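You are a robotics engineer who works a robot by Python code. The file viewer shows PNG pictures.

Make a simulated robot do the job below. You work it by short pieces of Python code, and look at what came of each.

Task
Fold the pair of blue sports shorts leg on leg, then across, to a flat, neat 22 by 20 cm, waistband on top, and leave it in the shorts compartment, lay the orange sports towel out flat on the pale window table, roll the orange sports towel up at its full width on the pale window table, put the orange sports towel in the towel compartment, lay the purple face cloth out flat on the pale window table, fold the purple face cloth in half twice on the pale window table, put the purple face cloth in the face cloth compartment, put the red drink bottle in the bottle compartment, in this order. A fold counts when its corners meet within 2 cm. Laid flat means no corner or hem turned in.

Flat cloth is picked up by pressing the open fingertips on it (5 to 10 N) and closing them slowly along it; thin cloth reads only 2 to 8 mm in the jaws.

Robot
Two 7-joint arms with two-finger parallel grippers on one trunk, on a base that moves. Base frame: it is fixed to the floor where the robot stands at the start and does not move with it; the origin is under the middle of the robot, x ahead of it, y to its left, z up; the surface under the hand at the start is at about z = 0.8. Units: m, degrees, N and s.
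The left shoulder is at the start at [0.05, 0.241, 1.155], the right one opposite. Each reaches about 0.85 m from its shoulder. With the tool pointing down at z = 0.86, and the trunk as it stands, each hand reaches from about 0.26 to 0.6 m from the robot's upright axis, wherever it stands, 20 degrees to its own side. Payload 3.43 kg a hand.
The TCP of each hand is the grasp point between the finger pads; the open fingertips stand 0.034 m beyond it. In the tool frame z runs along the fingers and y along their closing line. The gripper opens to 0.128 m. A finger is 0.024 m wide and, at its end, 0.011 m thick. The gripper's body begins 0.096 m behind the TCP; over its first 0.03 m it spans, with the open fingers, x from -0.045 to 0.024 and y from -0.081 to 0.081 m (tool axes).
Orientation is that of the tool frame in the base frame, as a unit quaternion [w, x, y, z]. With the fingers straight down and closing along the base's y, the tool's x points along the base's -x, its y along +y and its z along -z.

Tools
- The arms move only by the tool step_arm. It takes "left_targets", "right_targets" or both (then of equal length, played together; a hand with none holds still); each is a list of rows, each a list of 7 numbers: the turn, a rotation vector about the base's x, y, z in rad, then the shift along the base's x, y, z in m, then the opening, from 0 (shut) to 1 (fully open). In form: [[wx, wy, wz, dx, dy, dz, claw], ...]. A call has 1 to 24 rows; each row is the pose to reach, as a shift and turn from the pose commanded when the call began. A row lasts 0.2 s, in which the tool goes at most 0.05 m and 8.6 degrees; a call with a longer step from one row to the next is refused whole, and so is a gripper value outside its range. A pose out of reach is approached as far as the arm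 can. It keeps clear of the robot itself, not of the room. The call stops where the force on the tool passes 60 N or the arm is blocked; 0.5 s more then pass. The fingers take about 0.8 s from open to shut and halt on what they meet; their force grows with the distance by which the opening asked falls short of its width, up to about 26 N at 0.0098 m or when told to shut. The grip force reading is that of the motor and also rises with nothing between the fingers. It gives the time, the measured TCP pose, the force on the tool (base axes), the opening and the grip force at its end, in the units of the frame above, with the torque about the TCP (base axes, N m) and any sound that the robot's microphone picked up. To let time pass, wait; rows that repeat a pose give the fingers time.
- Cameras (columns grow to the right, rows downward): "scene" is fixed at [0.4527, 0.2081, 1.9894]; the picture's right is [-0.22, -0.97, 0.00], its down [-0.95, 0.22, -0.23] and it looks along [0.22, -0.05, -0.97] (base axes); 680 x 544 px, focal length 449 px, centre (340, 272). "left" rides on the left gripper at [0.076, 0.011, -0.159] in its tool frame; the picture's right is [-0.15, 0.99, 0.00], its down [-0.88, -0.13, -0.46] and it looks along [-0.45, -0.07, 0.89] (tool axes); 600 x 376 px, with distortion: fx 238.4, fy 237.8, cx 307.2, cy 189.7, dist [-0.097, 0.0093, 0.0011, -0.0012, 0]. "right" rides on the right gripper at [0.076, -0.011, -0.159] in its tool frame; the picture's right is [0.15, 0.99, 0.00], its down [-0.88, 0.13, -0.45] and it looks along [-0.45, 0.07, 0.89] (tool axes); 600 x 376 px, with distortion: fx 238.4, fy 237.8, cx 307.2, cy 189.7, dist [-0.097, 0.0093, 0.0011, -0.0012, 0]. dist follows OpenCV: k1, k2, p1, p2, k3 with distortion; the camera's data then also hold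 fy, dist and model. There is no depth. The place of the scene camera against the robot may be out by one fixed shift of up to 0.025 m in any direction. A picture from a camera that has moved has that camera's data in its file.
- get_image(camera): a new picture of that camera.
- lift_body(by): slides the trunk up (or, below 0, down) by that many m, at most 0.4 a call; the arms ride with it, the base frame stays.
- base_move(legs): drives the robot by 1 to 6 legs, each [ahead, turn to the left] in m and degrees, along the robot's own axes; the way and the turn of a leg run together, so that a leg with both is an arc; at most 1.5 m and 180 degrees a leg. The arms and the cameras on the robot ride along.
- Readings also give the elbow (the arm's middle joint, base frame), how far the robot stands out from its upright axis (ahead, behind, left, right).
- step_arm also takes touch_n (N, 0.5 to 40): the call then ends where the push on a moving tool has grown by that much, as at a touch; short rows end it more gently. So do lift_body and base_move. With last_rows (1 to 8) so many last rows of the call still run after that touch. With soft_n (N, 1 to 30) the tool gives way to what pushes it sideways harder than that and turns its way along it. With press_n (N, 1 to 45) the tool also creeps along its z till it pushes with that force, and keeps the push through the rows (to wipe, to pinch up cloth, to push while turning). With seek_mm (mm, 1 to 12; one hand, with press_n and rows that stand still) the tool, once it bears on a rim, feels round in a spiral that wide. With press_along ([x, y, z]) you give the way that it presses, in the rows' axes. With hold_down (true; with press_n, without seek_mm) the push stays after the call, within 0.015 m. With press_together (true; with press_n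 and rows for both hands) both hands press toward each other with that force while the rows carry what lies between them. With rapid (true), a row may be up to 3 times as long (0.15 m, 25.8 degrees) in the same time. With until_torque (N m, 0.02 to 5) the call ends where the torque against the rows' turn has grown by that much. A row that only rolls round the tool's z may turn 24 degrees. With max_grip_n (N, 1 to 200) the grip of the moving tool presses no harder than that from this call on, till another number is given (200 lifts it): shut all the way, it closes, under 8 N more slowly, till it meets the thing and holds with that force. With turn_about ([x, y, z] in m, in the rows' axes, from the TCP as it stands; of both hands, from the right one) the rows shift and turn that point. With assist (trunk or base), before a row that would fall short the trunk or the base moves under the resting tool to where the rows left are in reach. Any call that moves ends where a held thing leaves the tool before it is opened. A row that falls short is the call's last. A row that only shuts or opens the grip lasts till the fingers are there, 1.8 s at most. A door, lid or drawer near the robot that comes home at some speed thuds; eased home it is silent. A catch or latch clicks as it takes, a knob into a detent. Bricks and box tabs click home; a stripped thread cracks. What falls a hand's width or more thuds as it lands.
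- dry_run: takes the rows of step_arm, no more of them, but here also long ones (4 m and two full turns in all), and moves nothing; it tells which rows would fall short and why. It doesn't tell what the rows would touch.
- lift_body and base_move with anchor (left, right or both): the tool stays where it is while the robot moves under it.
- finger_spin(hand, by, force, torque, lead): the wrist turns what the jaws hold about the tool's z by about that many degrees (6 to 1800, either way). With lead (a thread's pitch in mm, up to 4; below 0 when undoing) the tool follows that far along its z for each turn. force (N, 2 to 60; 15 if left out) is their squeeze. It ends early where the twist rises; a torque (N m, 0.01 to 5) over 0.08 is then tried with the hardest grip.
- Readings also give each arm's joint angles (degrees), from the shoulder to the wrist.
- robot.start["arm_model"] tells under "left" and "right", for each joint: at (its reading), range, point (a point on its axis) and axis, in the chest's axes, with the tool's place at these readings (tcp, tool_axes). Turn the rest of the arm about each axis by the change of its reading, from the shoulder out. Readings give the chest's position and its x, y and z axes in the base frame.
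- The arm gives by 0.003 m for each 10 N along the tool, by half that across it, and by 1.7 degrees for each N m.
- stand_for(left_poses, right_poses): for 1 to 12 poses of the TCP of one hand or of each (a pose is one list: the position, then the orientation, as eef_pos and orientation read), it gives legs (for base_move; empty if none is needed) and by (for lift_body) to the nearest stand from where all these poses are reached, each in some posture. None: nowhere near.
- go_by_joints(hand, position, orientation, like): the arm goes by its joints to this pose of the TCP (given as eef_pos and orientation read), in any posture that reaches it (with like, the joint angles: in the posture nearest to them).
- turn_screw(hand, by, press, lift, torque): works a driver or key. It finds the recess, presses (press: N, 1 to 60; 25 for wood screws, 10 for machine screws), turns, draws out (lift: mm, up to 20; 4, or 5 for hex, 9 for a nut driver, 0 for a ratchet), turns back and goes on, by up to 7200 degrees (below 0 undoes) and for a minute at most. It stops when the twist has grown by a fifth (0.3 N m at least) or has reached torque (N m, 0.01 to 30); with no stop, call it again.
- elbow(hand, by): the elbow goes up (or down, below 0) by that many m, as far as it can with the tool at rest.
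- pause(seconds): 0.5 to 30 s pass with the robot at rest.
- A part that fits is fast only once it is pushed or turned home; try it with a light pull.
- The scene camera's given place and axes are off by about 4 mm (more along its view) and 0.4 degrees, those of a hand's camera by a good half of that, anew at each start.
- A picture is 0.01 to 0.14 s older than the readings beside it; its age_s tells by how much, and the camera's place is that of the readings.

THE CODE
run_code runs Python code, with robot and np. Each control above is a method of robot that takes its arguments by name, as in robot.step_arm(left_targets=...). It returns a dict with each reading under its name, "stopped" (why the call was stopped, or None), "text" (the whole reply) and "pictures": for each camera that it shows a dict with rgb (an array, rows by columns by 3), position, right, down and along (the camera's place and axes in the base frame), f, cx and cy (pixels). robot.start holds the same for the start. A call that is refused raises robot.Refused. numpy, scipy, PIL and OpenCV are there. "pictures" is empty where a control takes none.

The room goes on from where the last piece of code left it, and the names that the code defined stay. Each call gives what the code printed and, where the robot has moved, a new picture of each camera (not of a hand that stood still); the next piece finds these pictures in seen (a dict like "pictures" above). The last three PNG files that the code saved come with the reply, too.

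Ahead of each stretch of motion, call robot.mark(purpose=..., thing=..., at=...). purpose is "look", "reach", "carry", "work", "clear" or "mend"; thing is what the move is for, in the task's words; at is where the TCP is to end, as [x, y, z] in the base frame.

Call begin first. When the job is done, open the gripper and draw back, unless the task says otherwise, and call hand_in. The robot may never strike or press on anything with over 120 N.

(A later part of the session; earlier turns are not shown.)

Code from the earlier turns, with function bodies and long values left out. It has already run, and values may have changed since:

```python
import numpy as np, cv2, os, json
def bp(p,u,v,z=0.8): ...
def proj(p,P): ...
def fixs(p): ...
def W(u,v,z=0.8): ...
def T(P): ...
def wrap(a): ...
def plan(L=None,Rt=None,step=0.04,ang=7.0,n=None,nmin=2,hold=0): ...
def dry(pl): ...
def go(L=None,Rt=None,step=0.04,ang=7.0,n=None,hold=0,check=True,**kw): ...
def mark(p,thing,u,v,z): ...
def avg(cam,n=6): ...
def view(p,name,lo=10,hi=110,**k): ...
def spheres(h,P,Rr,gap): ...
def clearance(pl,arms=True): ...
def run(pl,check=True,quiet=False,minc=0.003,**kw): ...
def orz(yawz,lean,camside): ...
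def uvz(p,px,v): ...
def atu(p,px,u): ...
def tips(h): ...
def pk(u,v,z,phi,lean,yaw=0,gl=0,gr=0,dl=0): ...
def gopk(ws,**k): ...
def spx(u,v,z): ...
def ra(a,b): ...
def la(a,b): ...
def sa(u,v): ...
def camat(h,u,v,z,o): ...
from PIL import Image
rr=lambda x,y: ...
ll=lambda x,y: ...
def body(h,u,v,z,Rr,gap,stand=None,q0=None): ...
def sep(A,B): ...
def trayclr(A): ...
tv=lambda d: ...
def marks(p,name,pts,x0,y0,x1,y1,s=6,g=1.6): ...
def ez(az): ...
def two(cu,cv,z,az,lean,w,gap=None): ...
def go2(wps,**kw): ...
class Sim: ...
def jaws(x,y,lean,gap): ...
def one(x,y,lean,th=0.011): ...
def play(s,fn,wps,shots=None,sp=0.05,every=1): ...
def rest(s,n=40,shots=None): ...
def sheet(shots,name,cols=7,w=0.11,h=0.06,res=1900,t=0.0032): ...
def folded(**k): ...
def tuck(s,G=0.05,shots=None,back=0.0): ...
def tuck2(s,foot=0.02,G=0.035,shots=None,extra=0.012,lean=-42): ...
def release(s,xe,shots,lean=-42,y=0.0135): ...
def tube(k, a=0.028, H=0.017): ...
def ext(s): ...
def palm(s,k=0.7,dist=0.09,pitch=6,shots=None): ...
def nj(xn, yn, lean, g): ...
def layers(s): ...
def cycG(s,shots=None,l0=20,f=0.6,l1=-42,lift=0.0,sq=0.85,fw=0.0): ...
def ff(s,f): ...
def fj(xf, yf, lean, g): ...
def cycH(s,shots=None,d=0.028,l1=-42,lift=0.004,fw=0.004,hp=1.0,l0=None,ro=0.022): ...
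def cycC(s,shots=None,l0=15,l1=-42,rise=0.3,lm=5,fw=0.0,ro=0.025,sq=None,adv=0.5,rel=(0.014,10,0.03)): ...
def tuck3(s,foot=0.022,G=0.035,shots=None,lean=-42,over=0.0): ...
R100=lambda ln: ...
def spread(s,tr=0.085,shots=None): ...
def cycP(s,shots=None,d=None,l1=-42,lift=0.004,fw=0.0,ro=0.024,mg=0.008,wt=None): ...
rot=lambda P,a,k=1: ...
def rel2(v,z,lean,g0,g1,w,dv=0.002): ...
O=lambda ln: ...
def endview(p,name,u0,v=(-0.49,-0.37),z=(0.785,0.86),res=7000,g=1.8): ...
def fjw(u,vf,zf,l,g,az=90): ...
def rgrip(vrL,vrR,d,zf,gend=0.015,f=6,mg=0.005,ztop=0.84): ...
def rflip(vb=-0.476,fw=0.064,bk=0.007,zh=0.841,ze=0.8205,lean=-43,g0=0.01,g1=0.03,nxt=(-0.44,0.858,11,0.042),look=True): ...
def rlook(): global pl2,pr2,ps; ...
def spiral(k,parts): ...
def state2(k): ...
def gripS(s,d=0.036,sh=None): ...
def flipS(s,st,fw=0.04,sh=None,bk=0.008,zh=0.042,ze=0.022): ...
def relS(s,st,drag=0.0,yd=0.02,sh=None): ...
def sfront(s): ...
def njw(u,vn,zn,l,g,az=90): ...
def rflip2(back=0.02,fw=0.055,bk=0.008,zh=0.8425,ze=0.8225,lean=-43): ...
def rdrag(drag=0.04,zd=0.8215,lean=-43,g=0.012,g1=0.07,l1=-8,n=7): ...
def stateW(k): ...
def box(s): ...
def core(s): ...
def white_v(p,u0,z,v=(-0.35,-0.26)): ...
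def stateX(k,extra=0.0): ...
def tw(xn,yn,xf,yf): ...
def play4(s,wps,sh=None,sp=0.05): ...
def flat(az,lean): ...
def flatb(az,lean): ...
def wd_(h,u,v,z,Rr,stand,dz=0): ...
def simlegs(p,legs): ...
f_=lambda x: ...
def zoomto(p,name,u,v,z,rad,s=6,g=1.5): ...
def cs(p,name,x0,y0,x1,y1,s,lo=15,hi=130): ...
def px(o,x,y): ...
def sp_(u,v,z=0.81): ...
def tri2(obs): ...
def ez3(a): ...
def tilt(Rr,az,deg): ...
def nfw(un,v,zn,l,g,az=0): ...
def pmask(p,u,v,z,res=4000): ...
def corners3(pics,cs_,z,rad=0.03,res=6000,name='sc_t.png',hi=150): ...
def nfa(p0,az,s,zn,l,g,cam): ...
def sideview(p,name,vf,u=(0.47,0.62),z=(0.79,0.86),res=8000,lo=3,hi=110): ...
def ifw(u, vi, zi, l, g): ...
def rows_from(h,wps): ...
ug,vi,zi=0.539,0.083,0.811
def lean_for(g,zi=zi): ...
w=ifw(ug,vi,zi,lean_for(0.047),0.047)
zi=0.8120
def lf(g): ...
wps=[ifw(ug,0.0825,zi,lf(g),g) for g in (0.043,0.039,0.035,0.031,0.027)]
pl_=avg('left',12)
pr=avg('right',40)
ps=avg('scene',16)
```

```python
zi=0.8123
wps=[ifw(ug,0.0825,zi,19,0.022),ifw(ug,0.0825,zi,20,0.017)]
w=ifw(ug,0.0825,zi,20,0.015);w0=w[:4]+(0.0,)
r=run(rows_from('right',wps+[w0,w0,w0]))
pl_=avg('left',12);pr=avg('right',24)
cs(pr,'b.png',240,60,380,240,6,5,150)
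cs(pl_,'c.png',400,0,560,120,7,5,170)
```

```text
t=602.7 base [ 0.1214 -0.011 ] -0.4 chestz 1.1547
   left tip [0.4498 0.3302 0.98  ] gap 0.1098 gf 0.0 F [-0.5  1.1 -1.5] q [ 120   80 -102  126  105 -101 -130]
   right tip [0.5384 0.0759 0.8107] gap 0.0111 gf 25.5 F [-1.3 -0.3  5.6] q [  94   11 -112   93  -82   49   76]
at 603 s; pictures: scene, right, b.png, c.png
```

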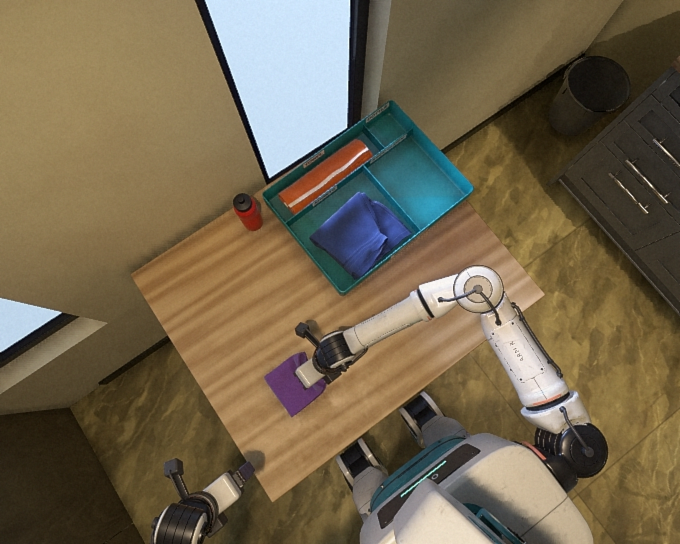

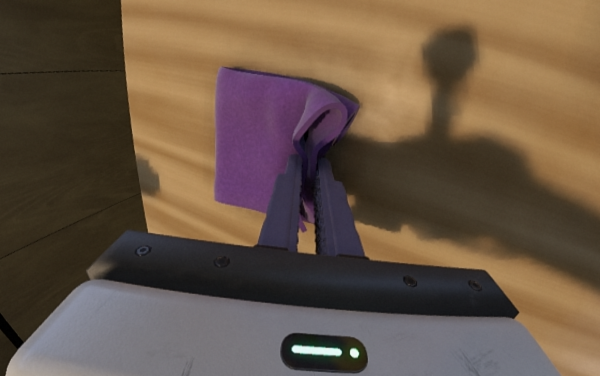

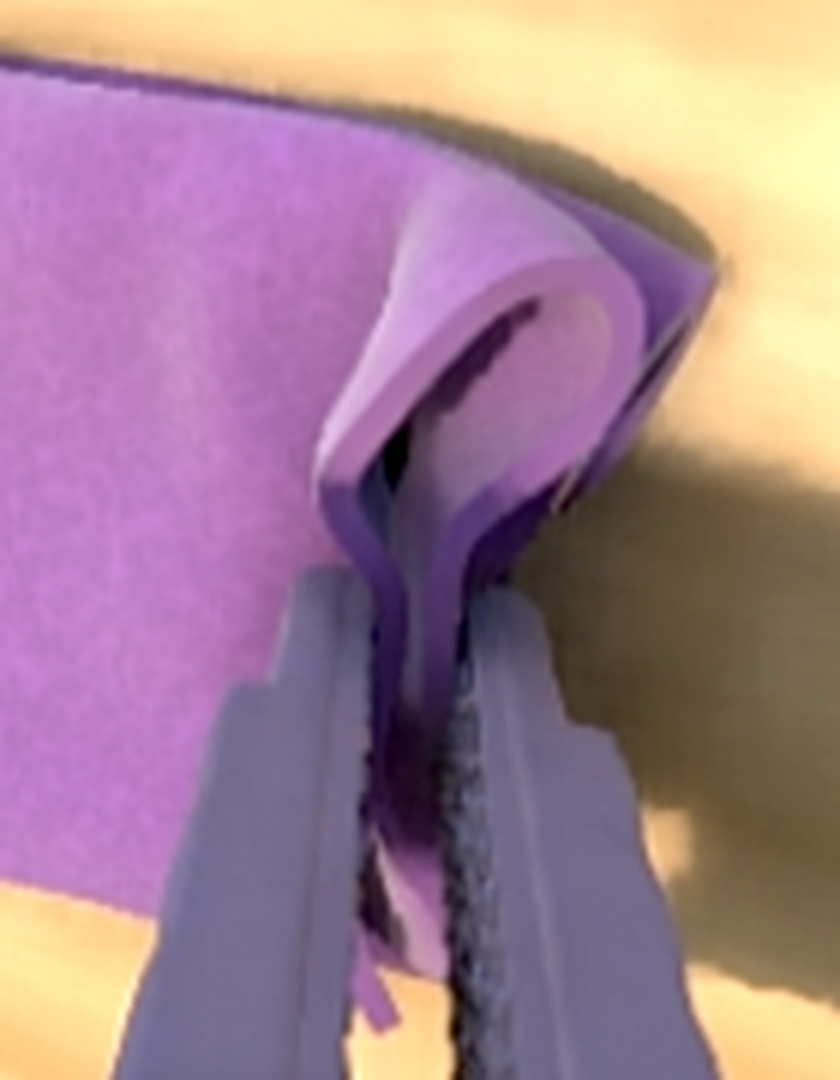

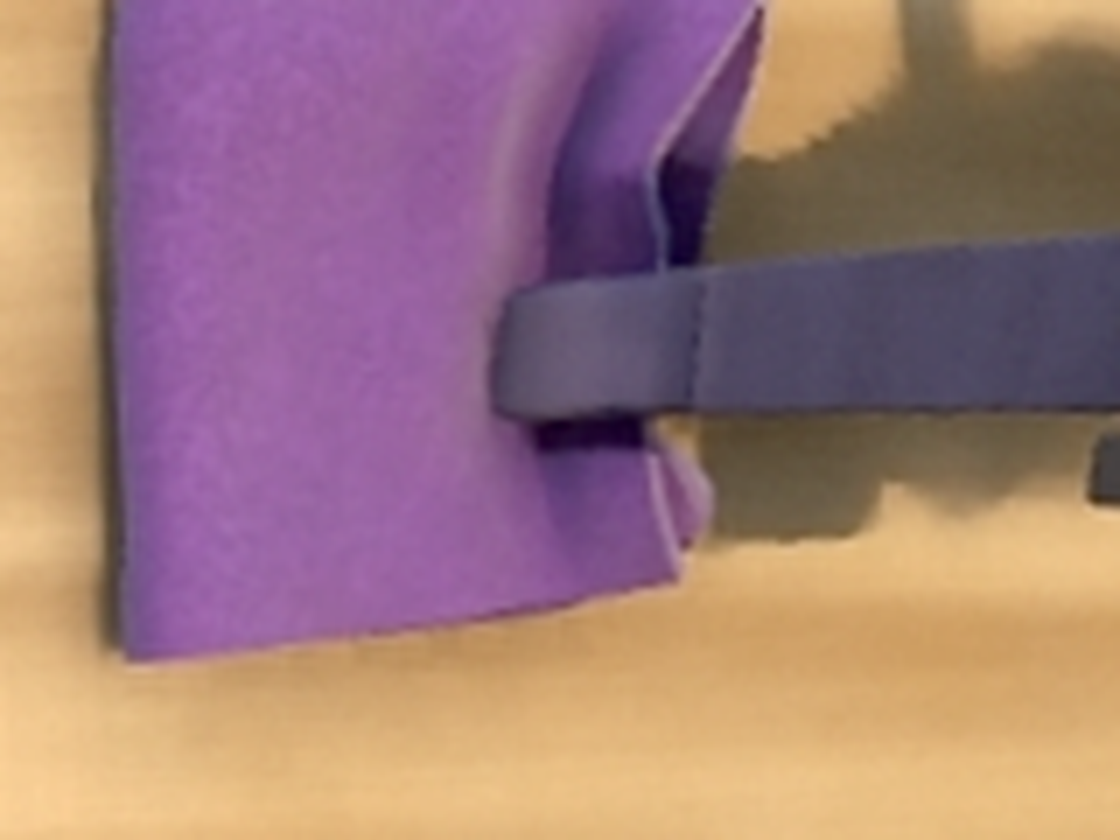

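```python
ps=avg('scene',30);psT=ps
view(ps,'a.png',10,220,u=(0.64,1.08),v=(-0.62,-0.30),z=0.804,res=2600)
view(ps,'b.png',10,220,u=(0.64,1.08),v=(-0.62,-0.30),z=0.852,res=2600)
zoomto(ps,'c.png',0.88,-0.44,0.83,70,8)
```

```text
at 603 s; pictures: a.png, b.png, c.png
```

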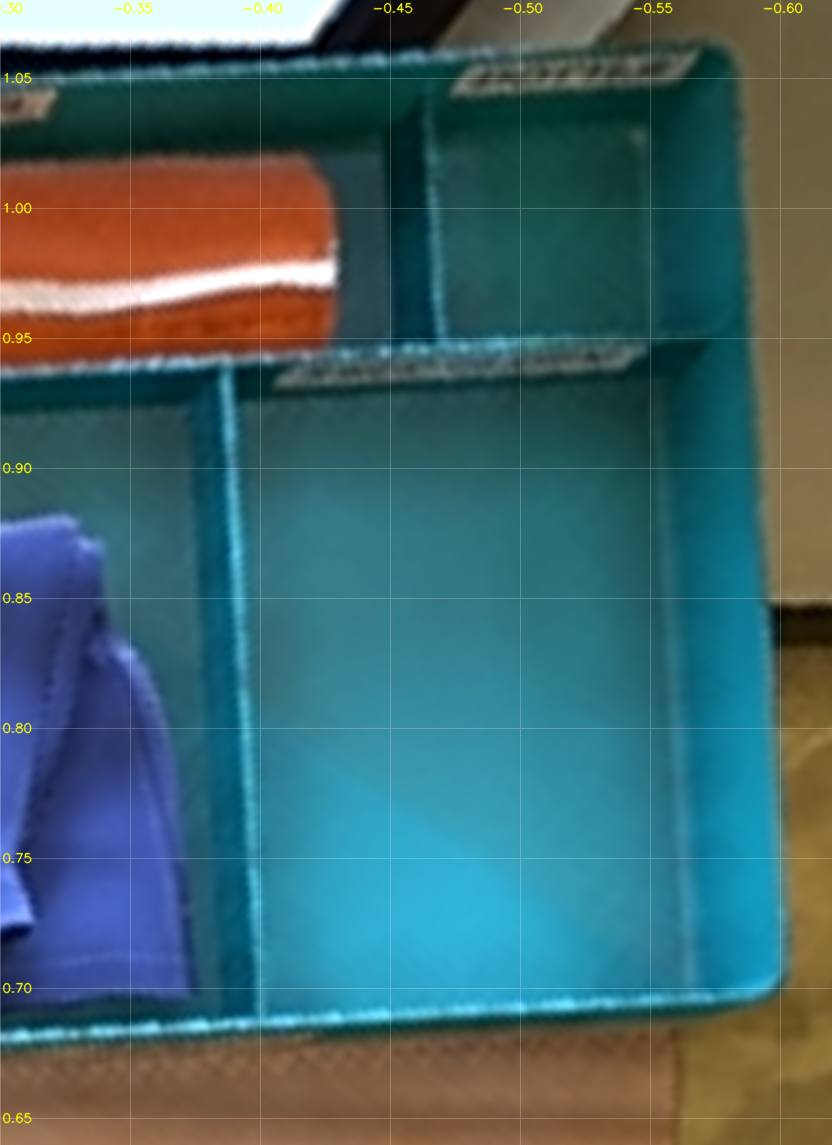

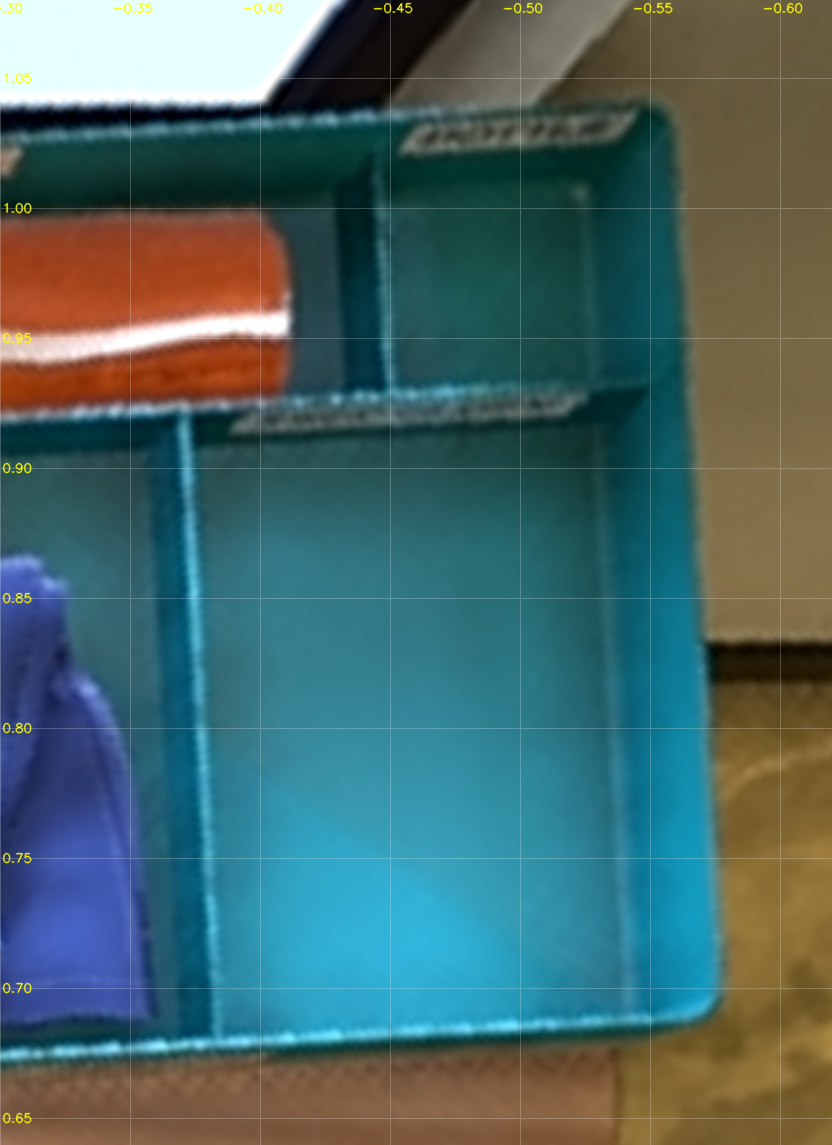

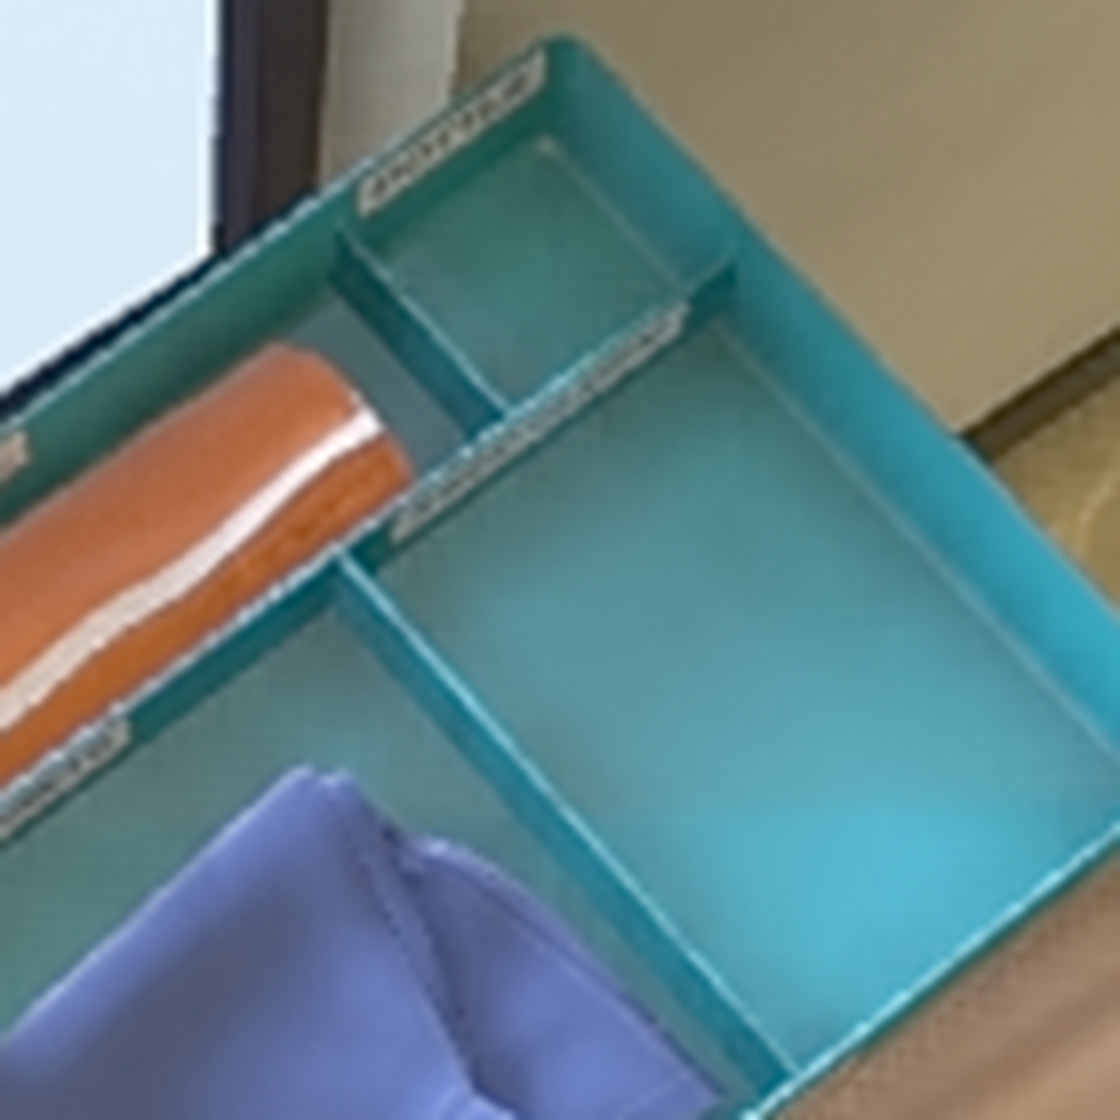

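```python
mark('carry','purple face cloth',0.765,-0.467,0.817)
r=go(Rt=[(0.539,0.080,0.835,None,None),(0.542,0.088,0.875,None,None)],step=0.015)
pl_=avg('left',12);pr=avg('right',24)
cs(pr,'b.png',200,40,420,260,5,5,150)
cs(pl_,'c.png',400,0,600,140,6,5,170)
```

```text
t=604.2 base [ 0.1214 -0.011 ] -0.4 chestz 1.1546
   left tip [0.45   0.3303 0.9799] gap 0.1098 gf 0.0 F [-0.5  1.1 -1.6] q [ 120   80 -102  126  105 -101 -130]
   right tip [0.5418 0.0873 0.8724] gap 0.0108 gf 24.2 F [-0.1  0.1  0.6] q [ 100   10 -106   92  -76   56   76]
at 604 s; pictures: scene, right, b.png, c.png
```

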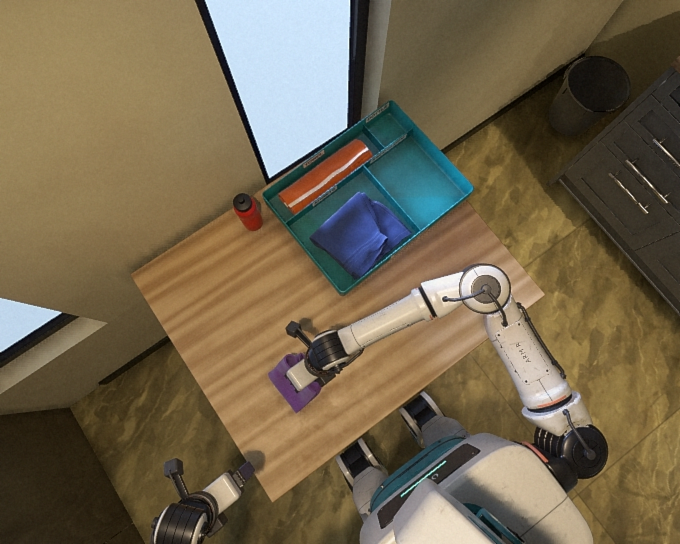

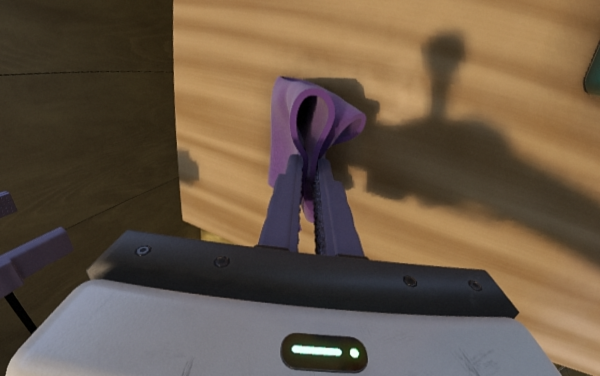

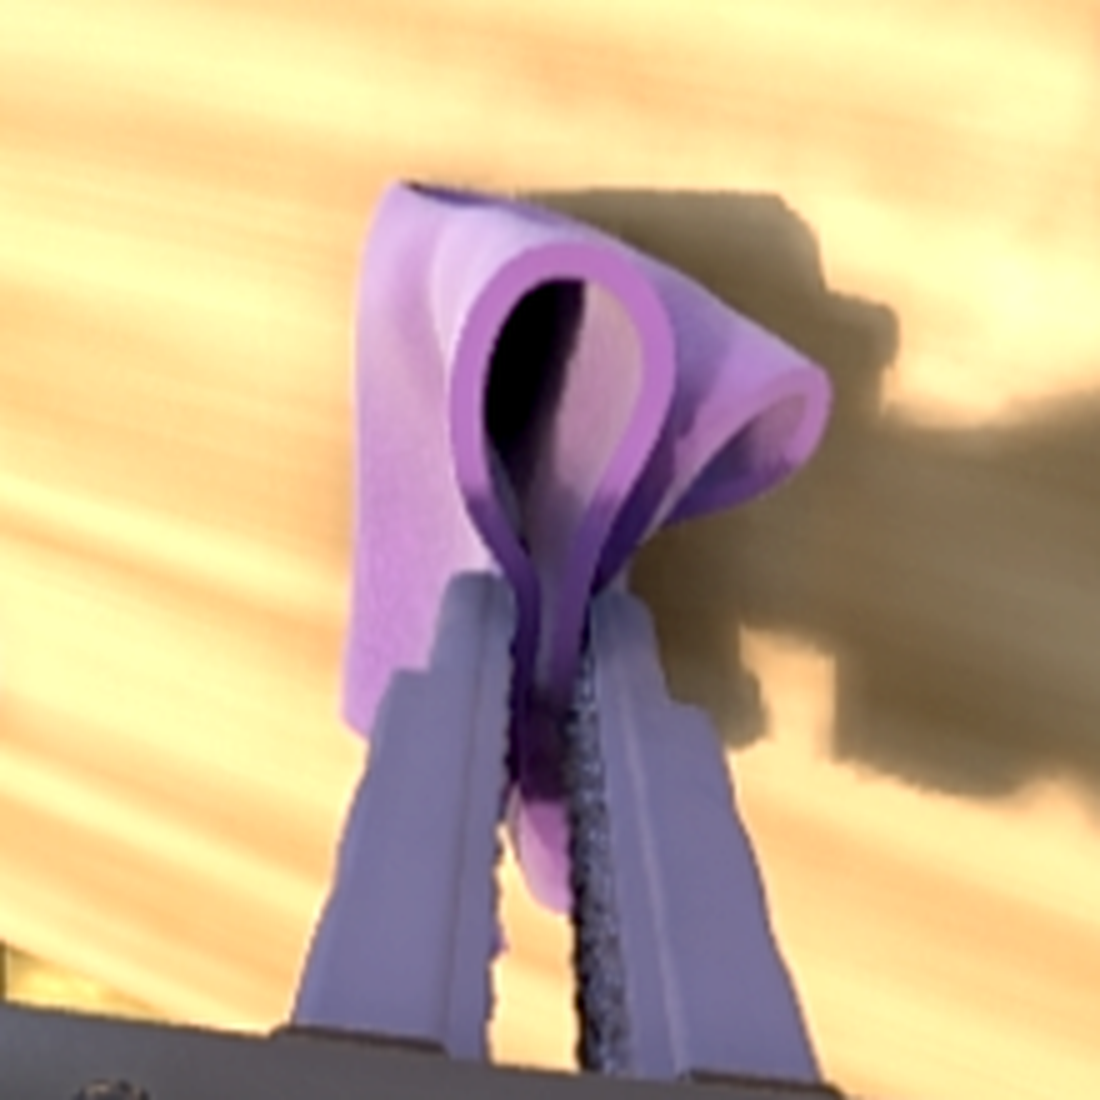

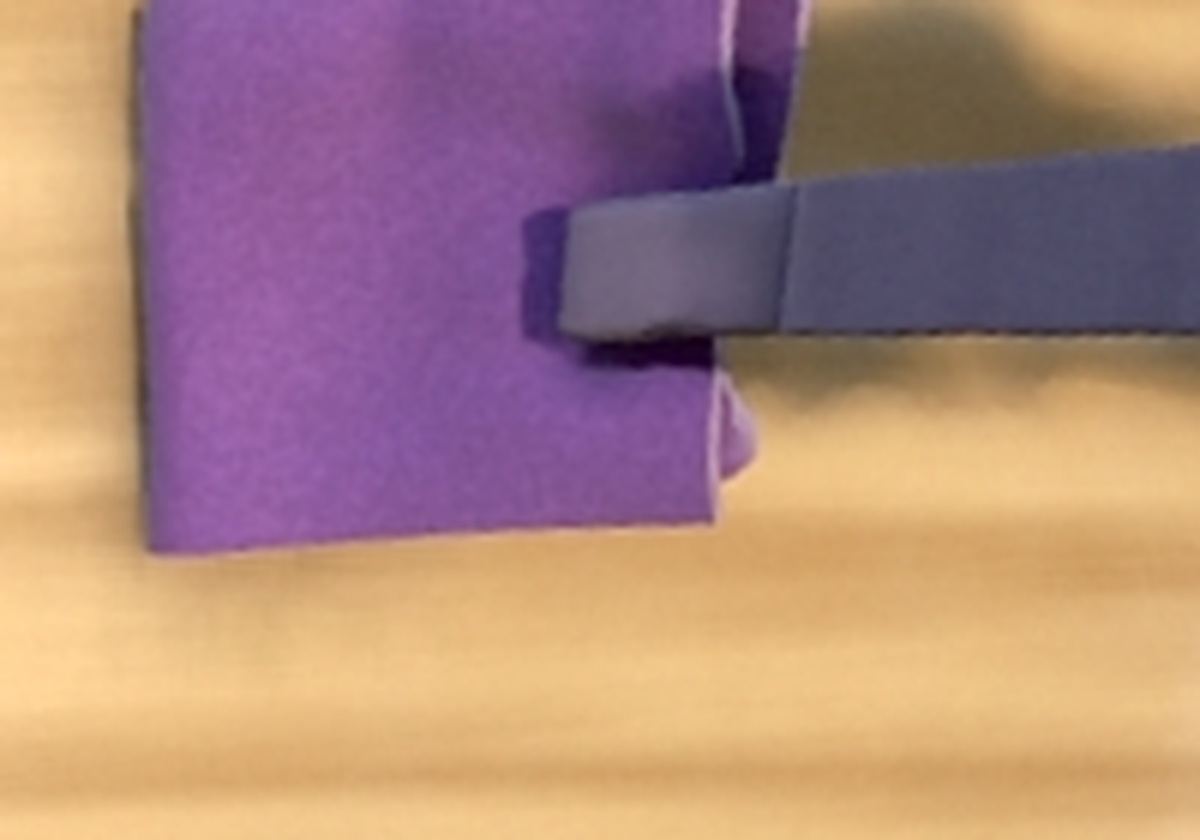

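```python
ps=avg('scene',30);pr=avg('right',40)
o3=zoomto(ps,'a.png',0.54,0.09,0.85,35,14)
o2=cs(pr,'b.png',295,100,375,200,11,3,110)
```

```text
at 604 s; pictures: a.png, b.png
```

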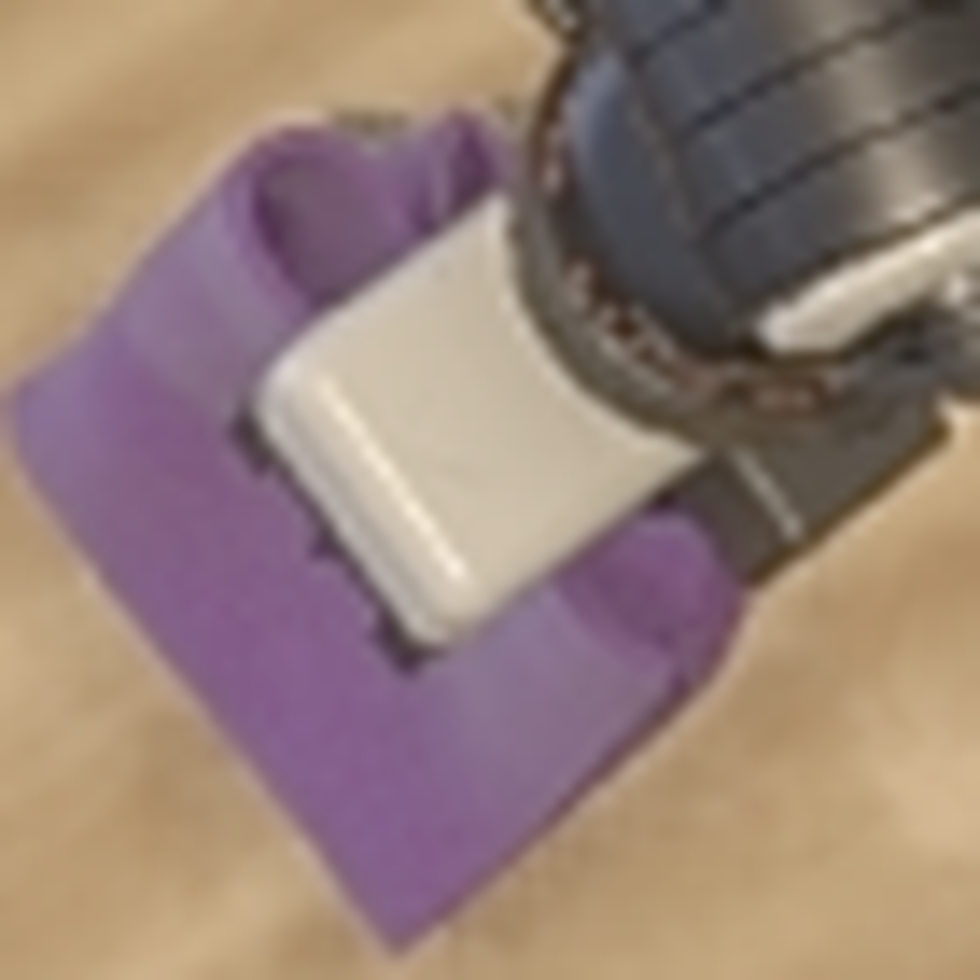

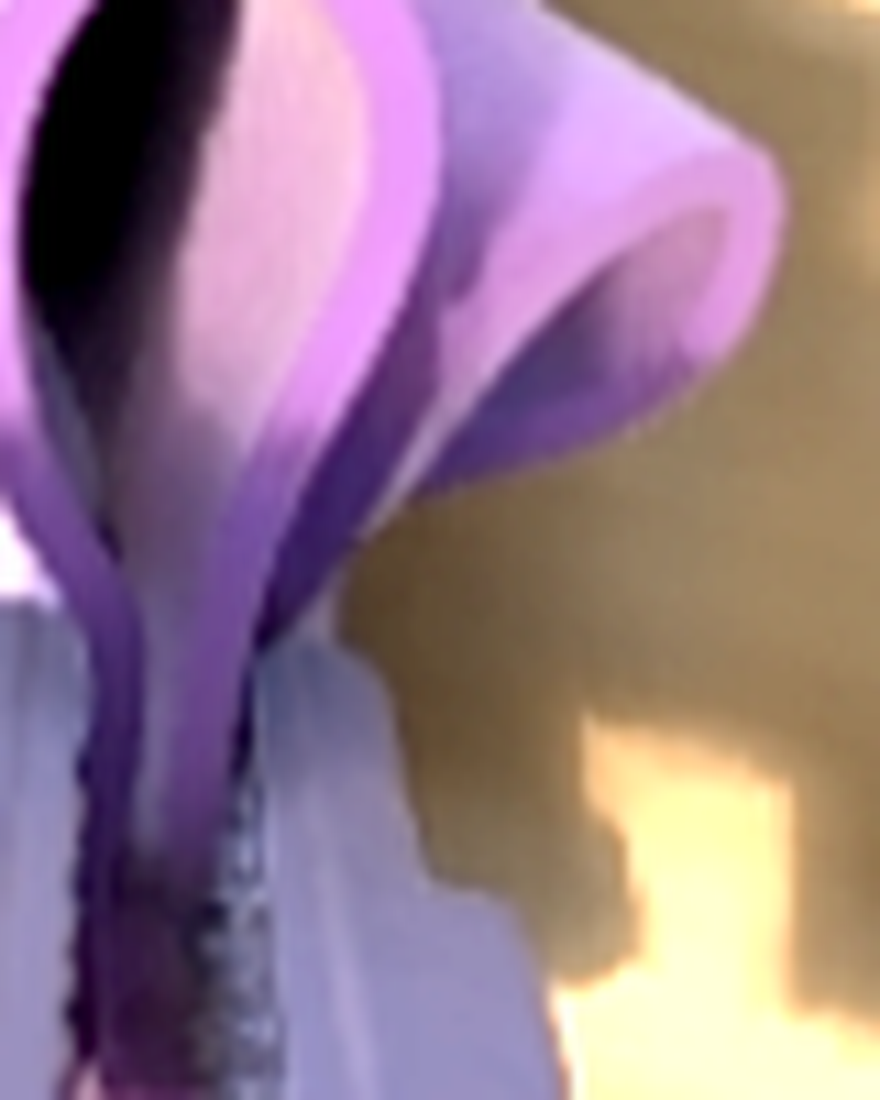

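```python
def topx(p,o,u,v,z):
    c=proj(fixs(p) if p is ps else p,W(u,v,z)[None])[0];return ((c[0]-o[0]+0.5)*o[2]-0.5).round(),((c[1]-o[1]+0.5)*o[2]-0.5).round()
for q in [(0.489,0.047,0.803),(0.489,0.06,0.803),(0.54,0.06,0.803),(0.54,0.08,0.803),(0.489,0.08,0.803),(0.489,0.07,0.84),(0.489,0.07,0.86)]:
    print(q,topx(pr,o2,*q))
for z in (0.803,0.82,0.84,0.86): print(z,'sliver',T(bp(pr,*px(o2,335,600),z)).round(3),'L1 edge',T(bp(pr,*px(o2,410,500),z)).round(3))
print('lower tube tip',tri2([(pr,px(o2,745,150)),(ps,px(o3,465,115))]))
print('upper tube tip',tri2([(pr,px((200,40,5),565,243)),(ps,px(o3,285,130))]))
print(T(np.array(pr['position'])))
pl_=avg('left',24);Image.fromarray(pl_['rgb']).resize((1200,752),Image.LANCZOS).save('c.png')
```

```text
(0.489, 0.047, 0.803) (np.float64(621.0), np.float64(1109.0))
(0.489, 0.06, 0.803) (np.float64(506.0), np.float64(1072.0))
(0.54, 0.06, 0.803) (np.float64(627.0), np.float64(636.0))
(0.54, 0.08, 0.803) (np.float64(438.0), np.float64(581.0))
(0.489, 0.08, 0.803) (np.float64(333.0), np.float64(1015.0))
(0.489, 0.07, 0.84) (np.float64(326.0), np.float64(1195.0))
(0.489, 0.07, 0.86) (np.float64(266.0), np.float64(1293.0))
0.803 sliver [0.535 0.09  0.803] L1 edge [0.547 0.085 0.803]
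0.82 sliver [0.541 0.086 0.82 ] L1 edge [0.552 0.081 0.82 ]
0.84 sliver [0.547 0.082 0.84 ] L1 edge [0.558 0.078 0.84 ]
0.86 sliver [0.554 0.078 0.86 ] L1 edge [0.563 0.074 0.86 ]
lower tube tip (array([0.5971, 0.0553, 0.8723]), [0.0011, 0.0011])
upper tube tip (array([0.6091, 0.0809, 0.9178]), [0.0005, 0.0005])
[0.6193 0.0356 1.058 ]
at 604 s; pictures: c.png
```

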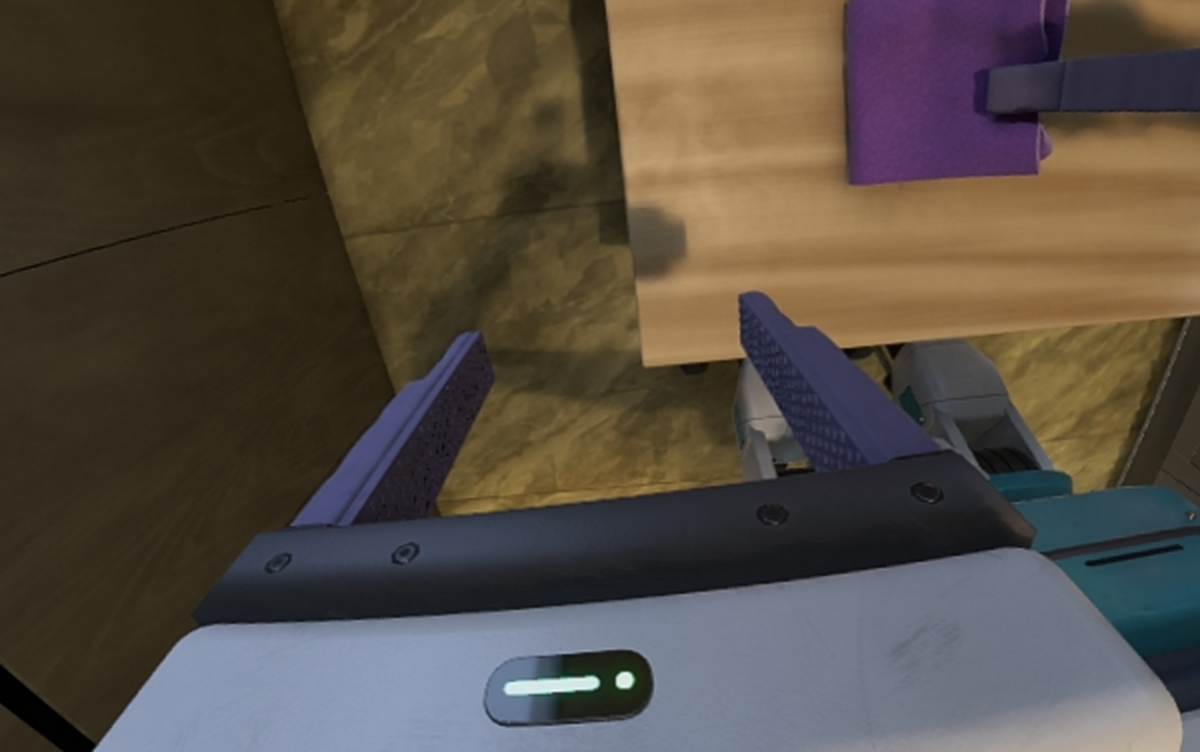

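```python
AZ=3.3
R26=orz(AZ,26,-1)
way=[(0.55,0.075,0.93,orz(88,20,-1),None),(0.60,-0.06,0.985,orz(68,21,-1),None),(0.72,-0.31,0.99,orz(28,24,-1),None),(0.825,-0.455,0.965,orz(6,26,-1),None),(0.838,-0.463,0.925,R26,None)]
full=way+[(0.80,-0.465,0.87,orz(AZ,25,-1),None),(0.762,-0.467,0.816,orz(AZ,24,-1),None),(0.74,-0.468,0.90,orz(AZ,24,-1),None)]
print(dry(plan(Rt=full))[:300])
pl=plan(Rt=way,step=0.035,ang=6);print(len(pl['right']),clearance(pl))
r=run(pl)
pr=avg('right',24);ps=avg('scene',16)
cs(pr,'b.png',150,20,470,280,4,5,150)
o3=zoomto(ps,'a.png',0.84,-0.46,0.87,50,10)
```

```text
every row is in reach
21 (0.148, 0, (3, 10))
t=609.0 base [ 0.1214 -0.011 ] -0.4 chestz 1.1531
   left tip [0.4498 0.3303 0.98  ] gap 0.1098 gf 0.1 F [-0.1  0.1 -1. ] q [ 120   80 -102  126  105 -101 -130]
   right tip [ 0.8384 -0.4639  0.9253] gap 0.0090 gf 19.0 F [-1.3  1.5 -0.1] q [  97   38 -109   35  -71   61   81]
at 609 s; pictures: scene, right, b.png, a.png
```

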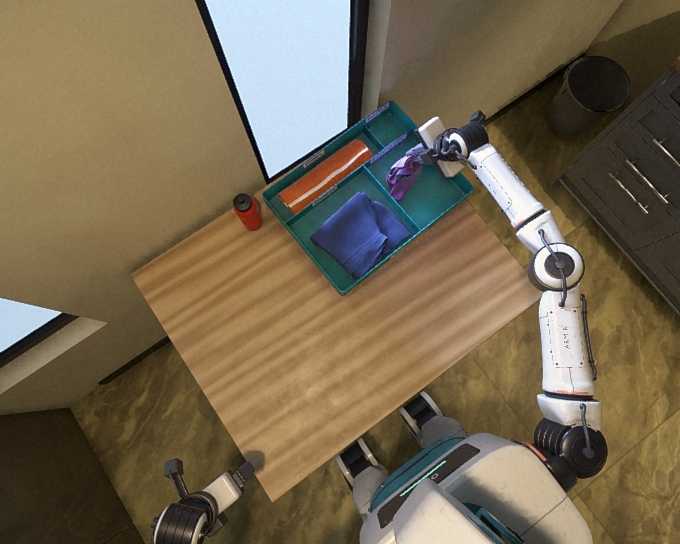

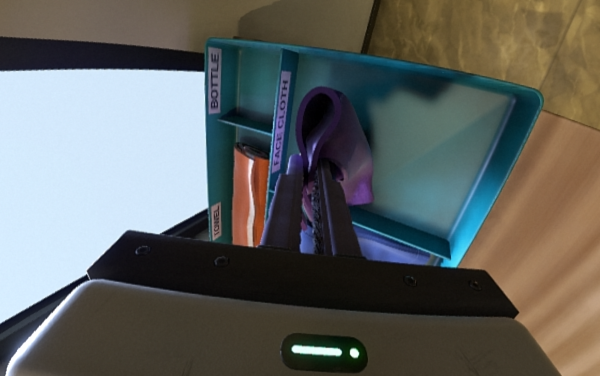

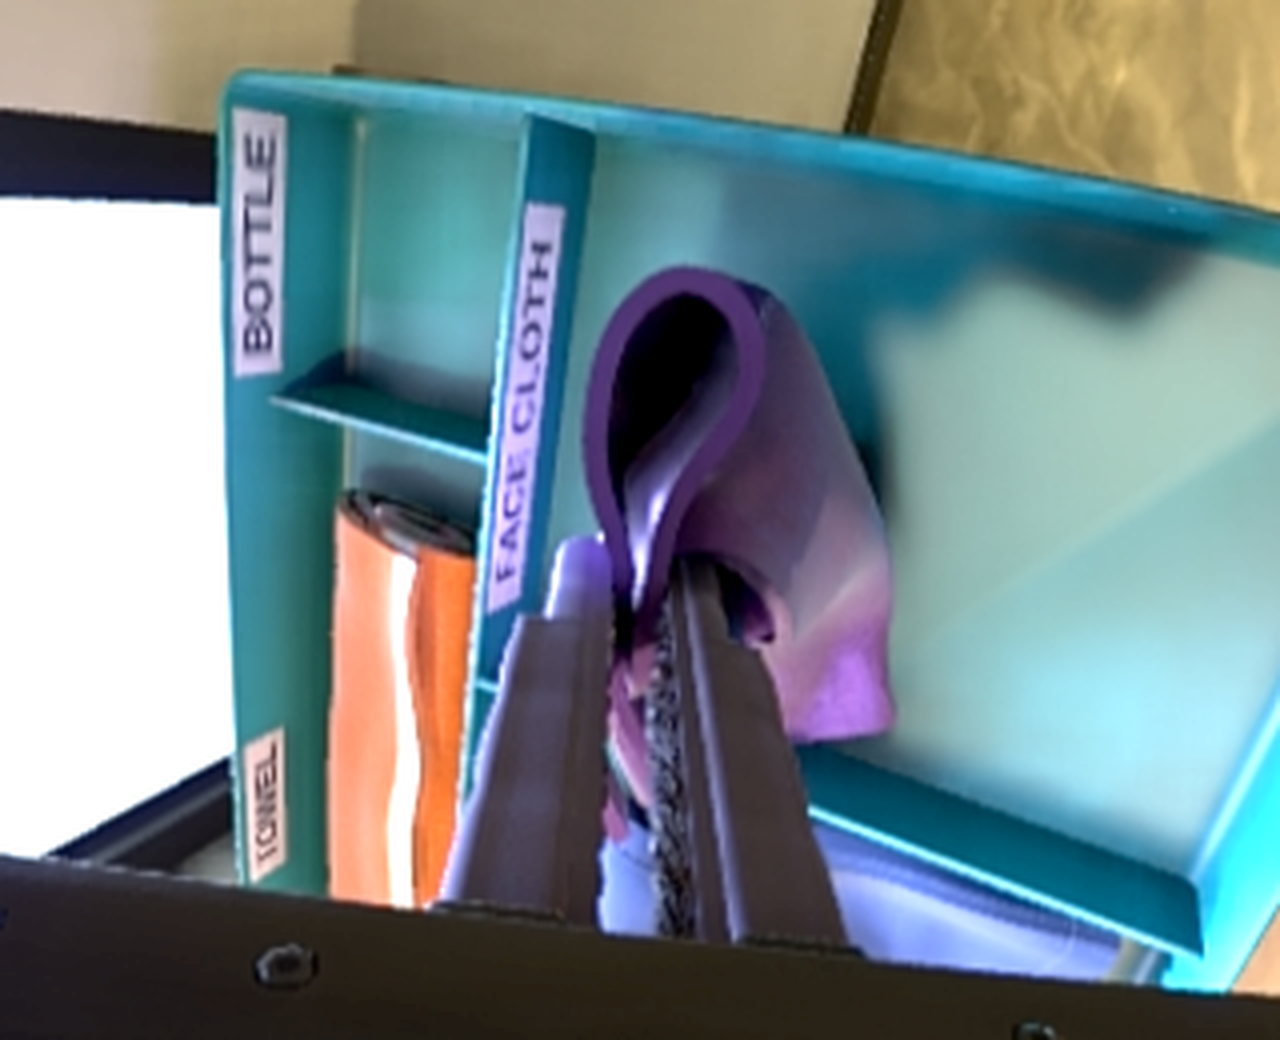

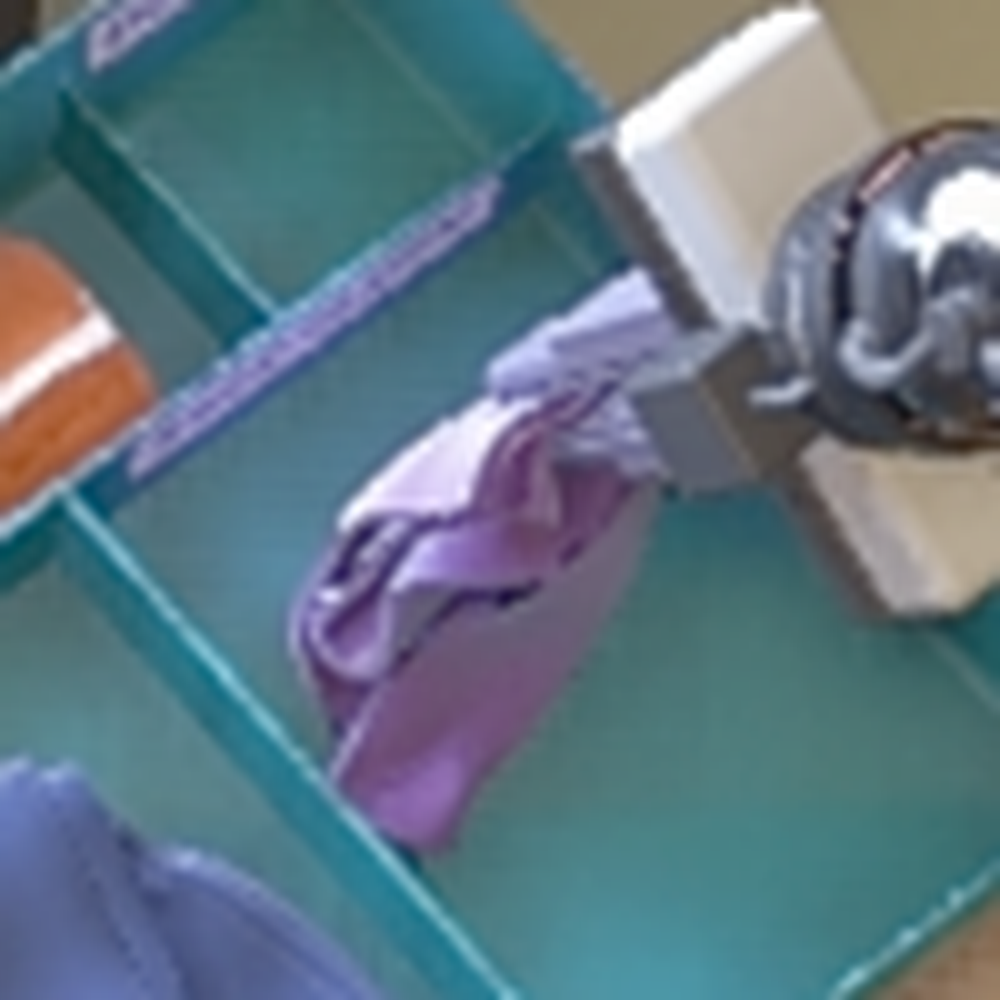

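```python
pr=avg('right',40);ps=avg('scene',40);prC,psC=pr,ps
o2=cs(pr,'b.png',285,75,395,235,7,3,110)
o3=cs(ps,'a.png',375,135,440,210,14,30,230)
view(ps,'c.png',10,230,u=(0.72,0.96),v=(-0.58,-0.34),z=0.806,res=4000)
```

```text
at 609 s; pictures: b.png, a.png, c.png
```

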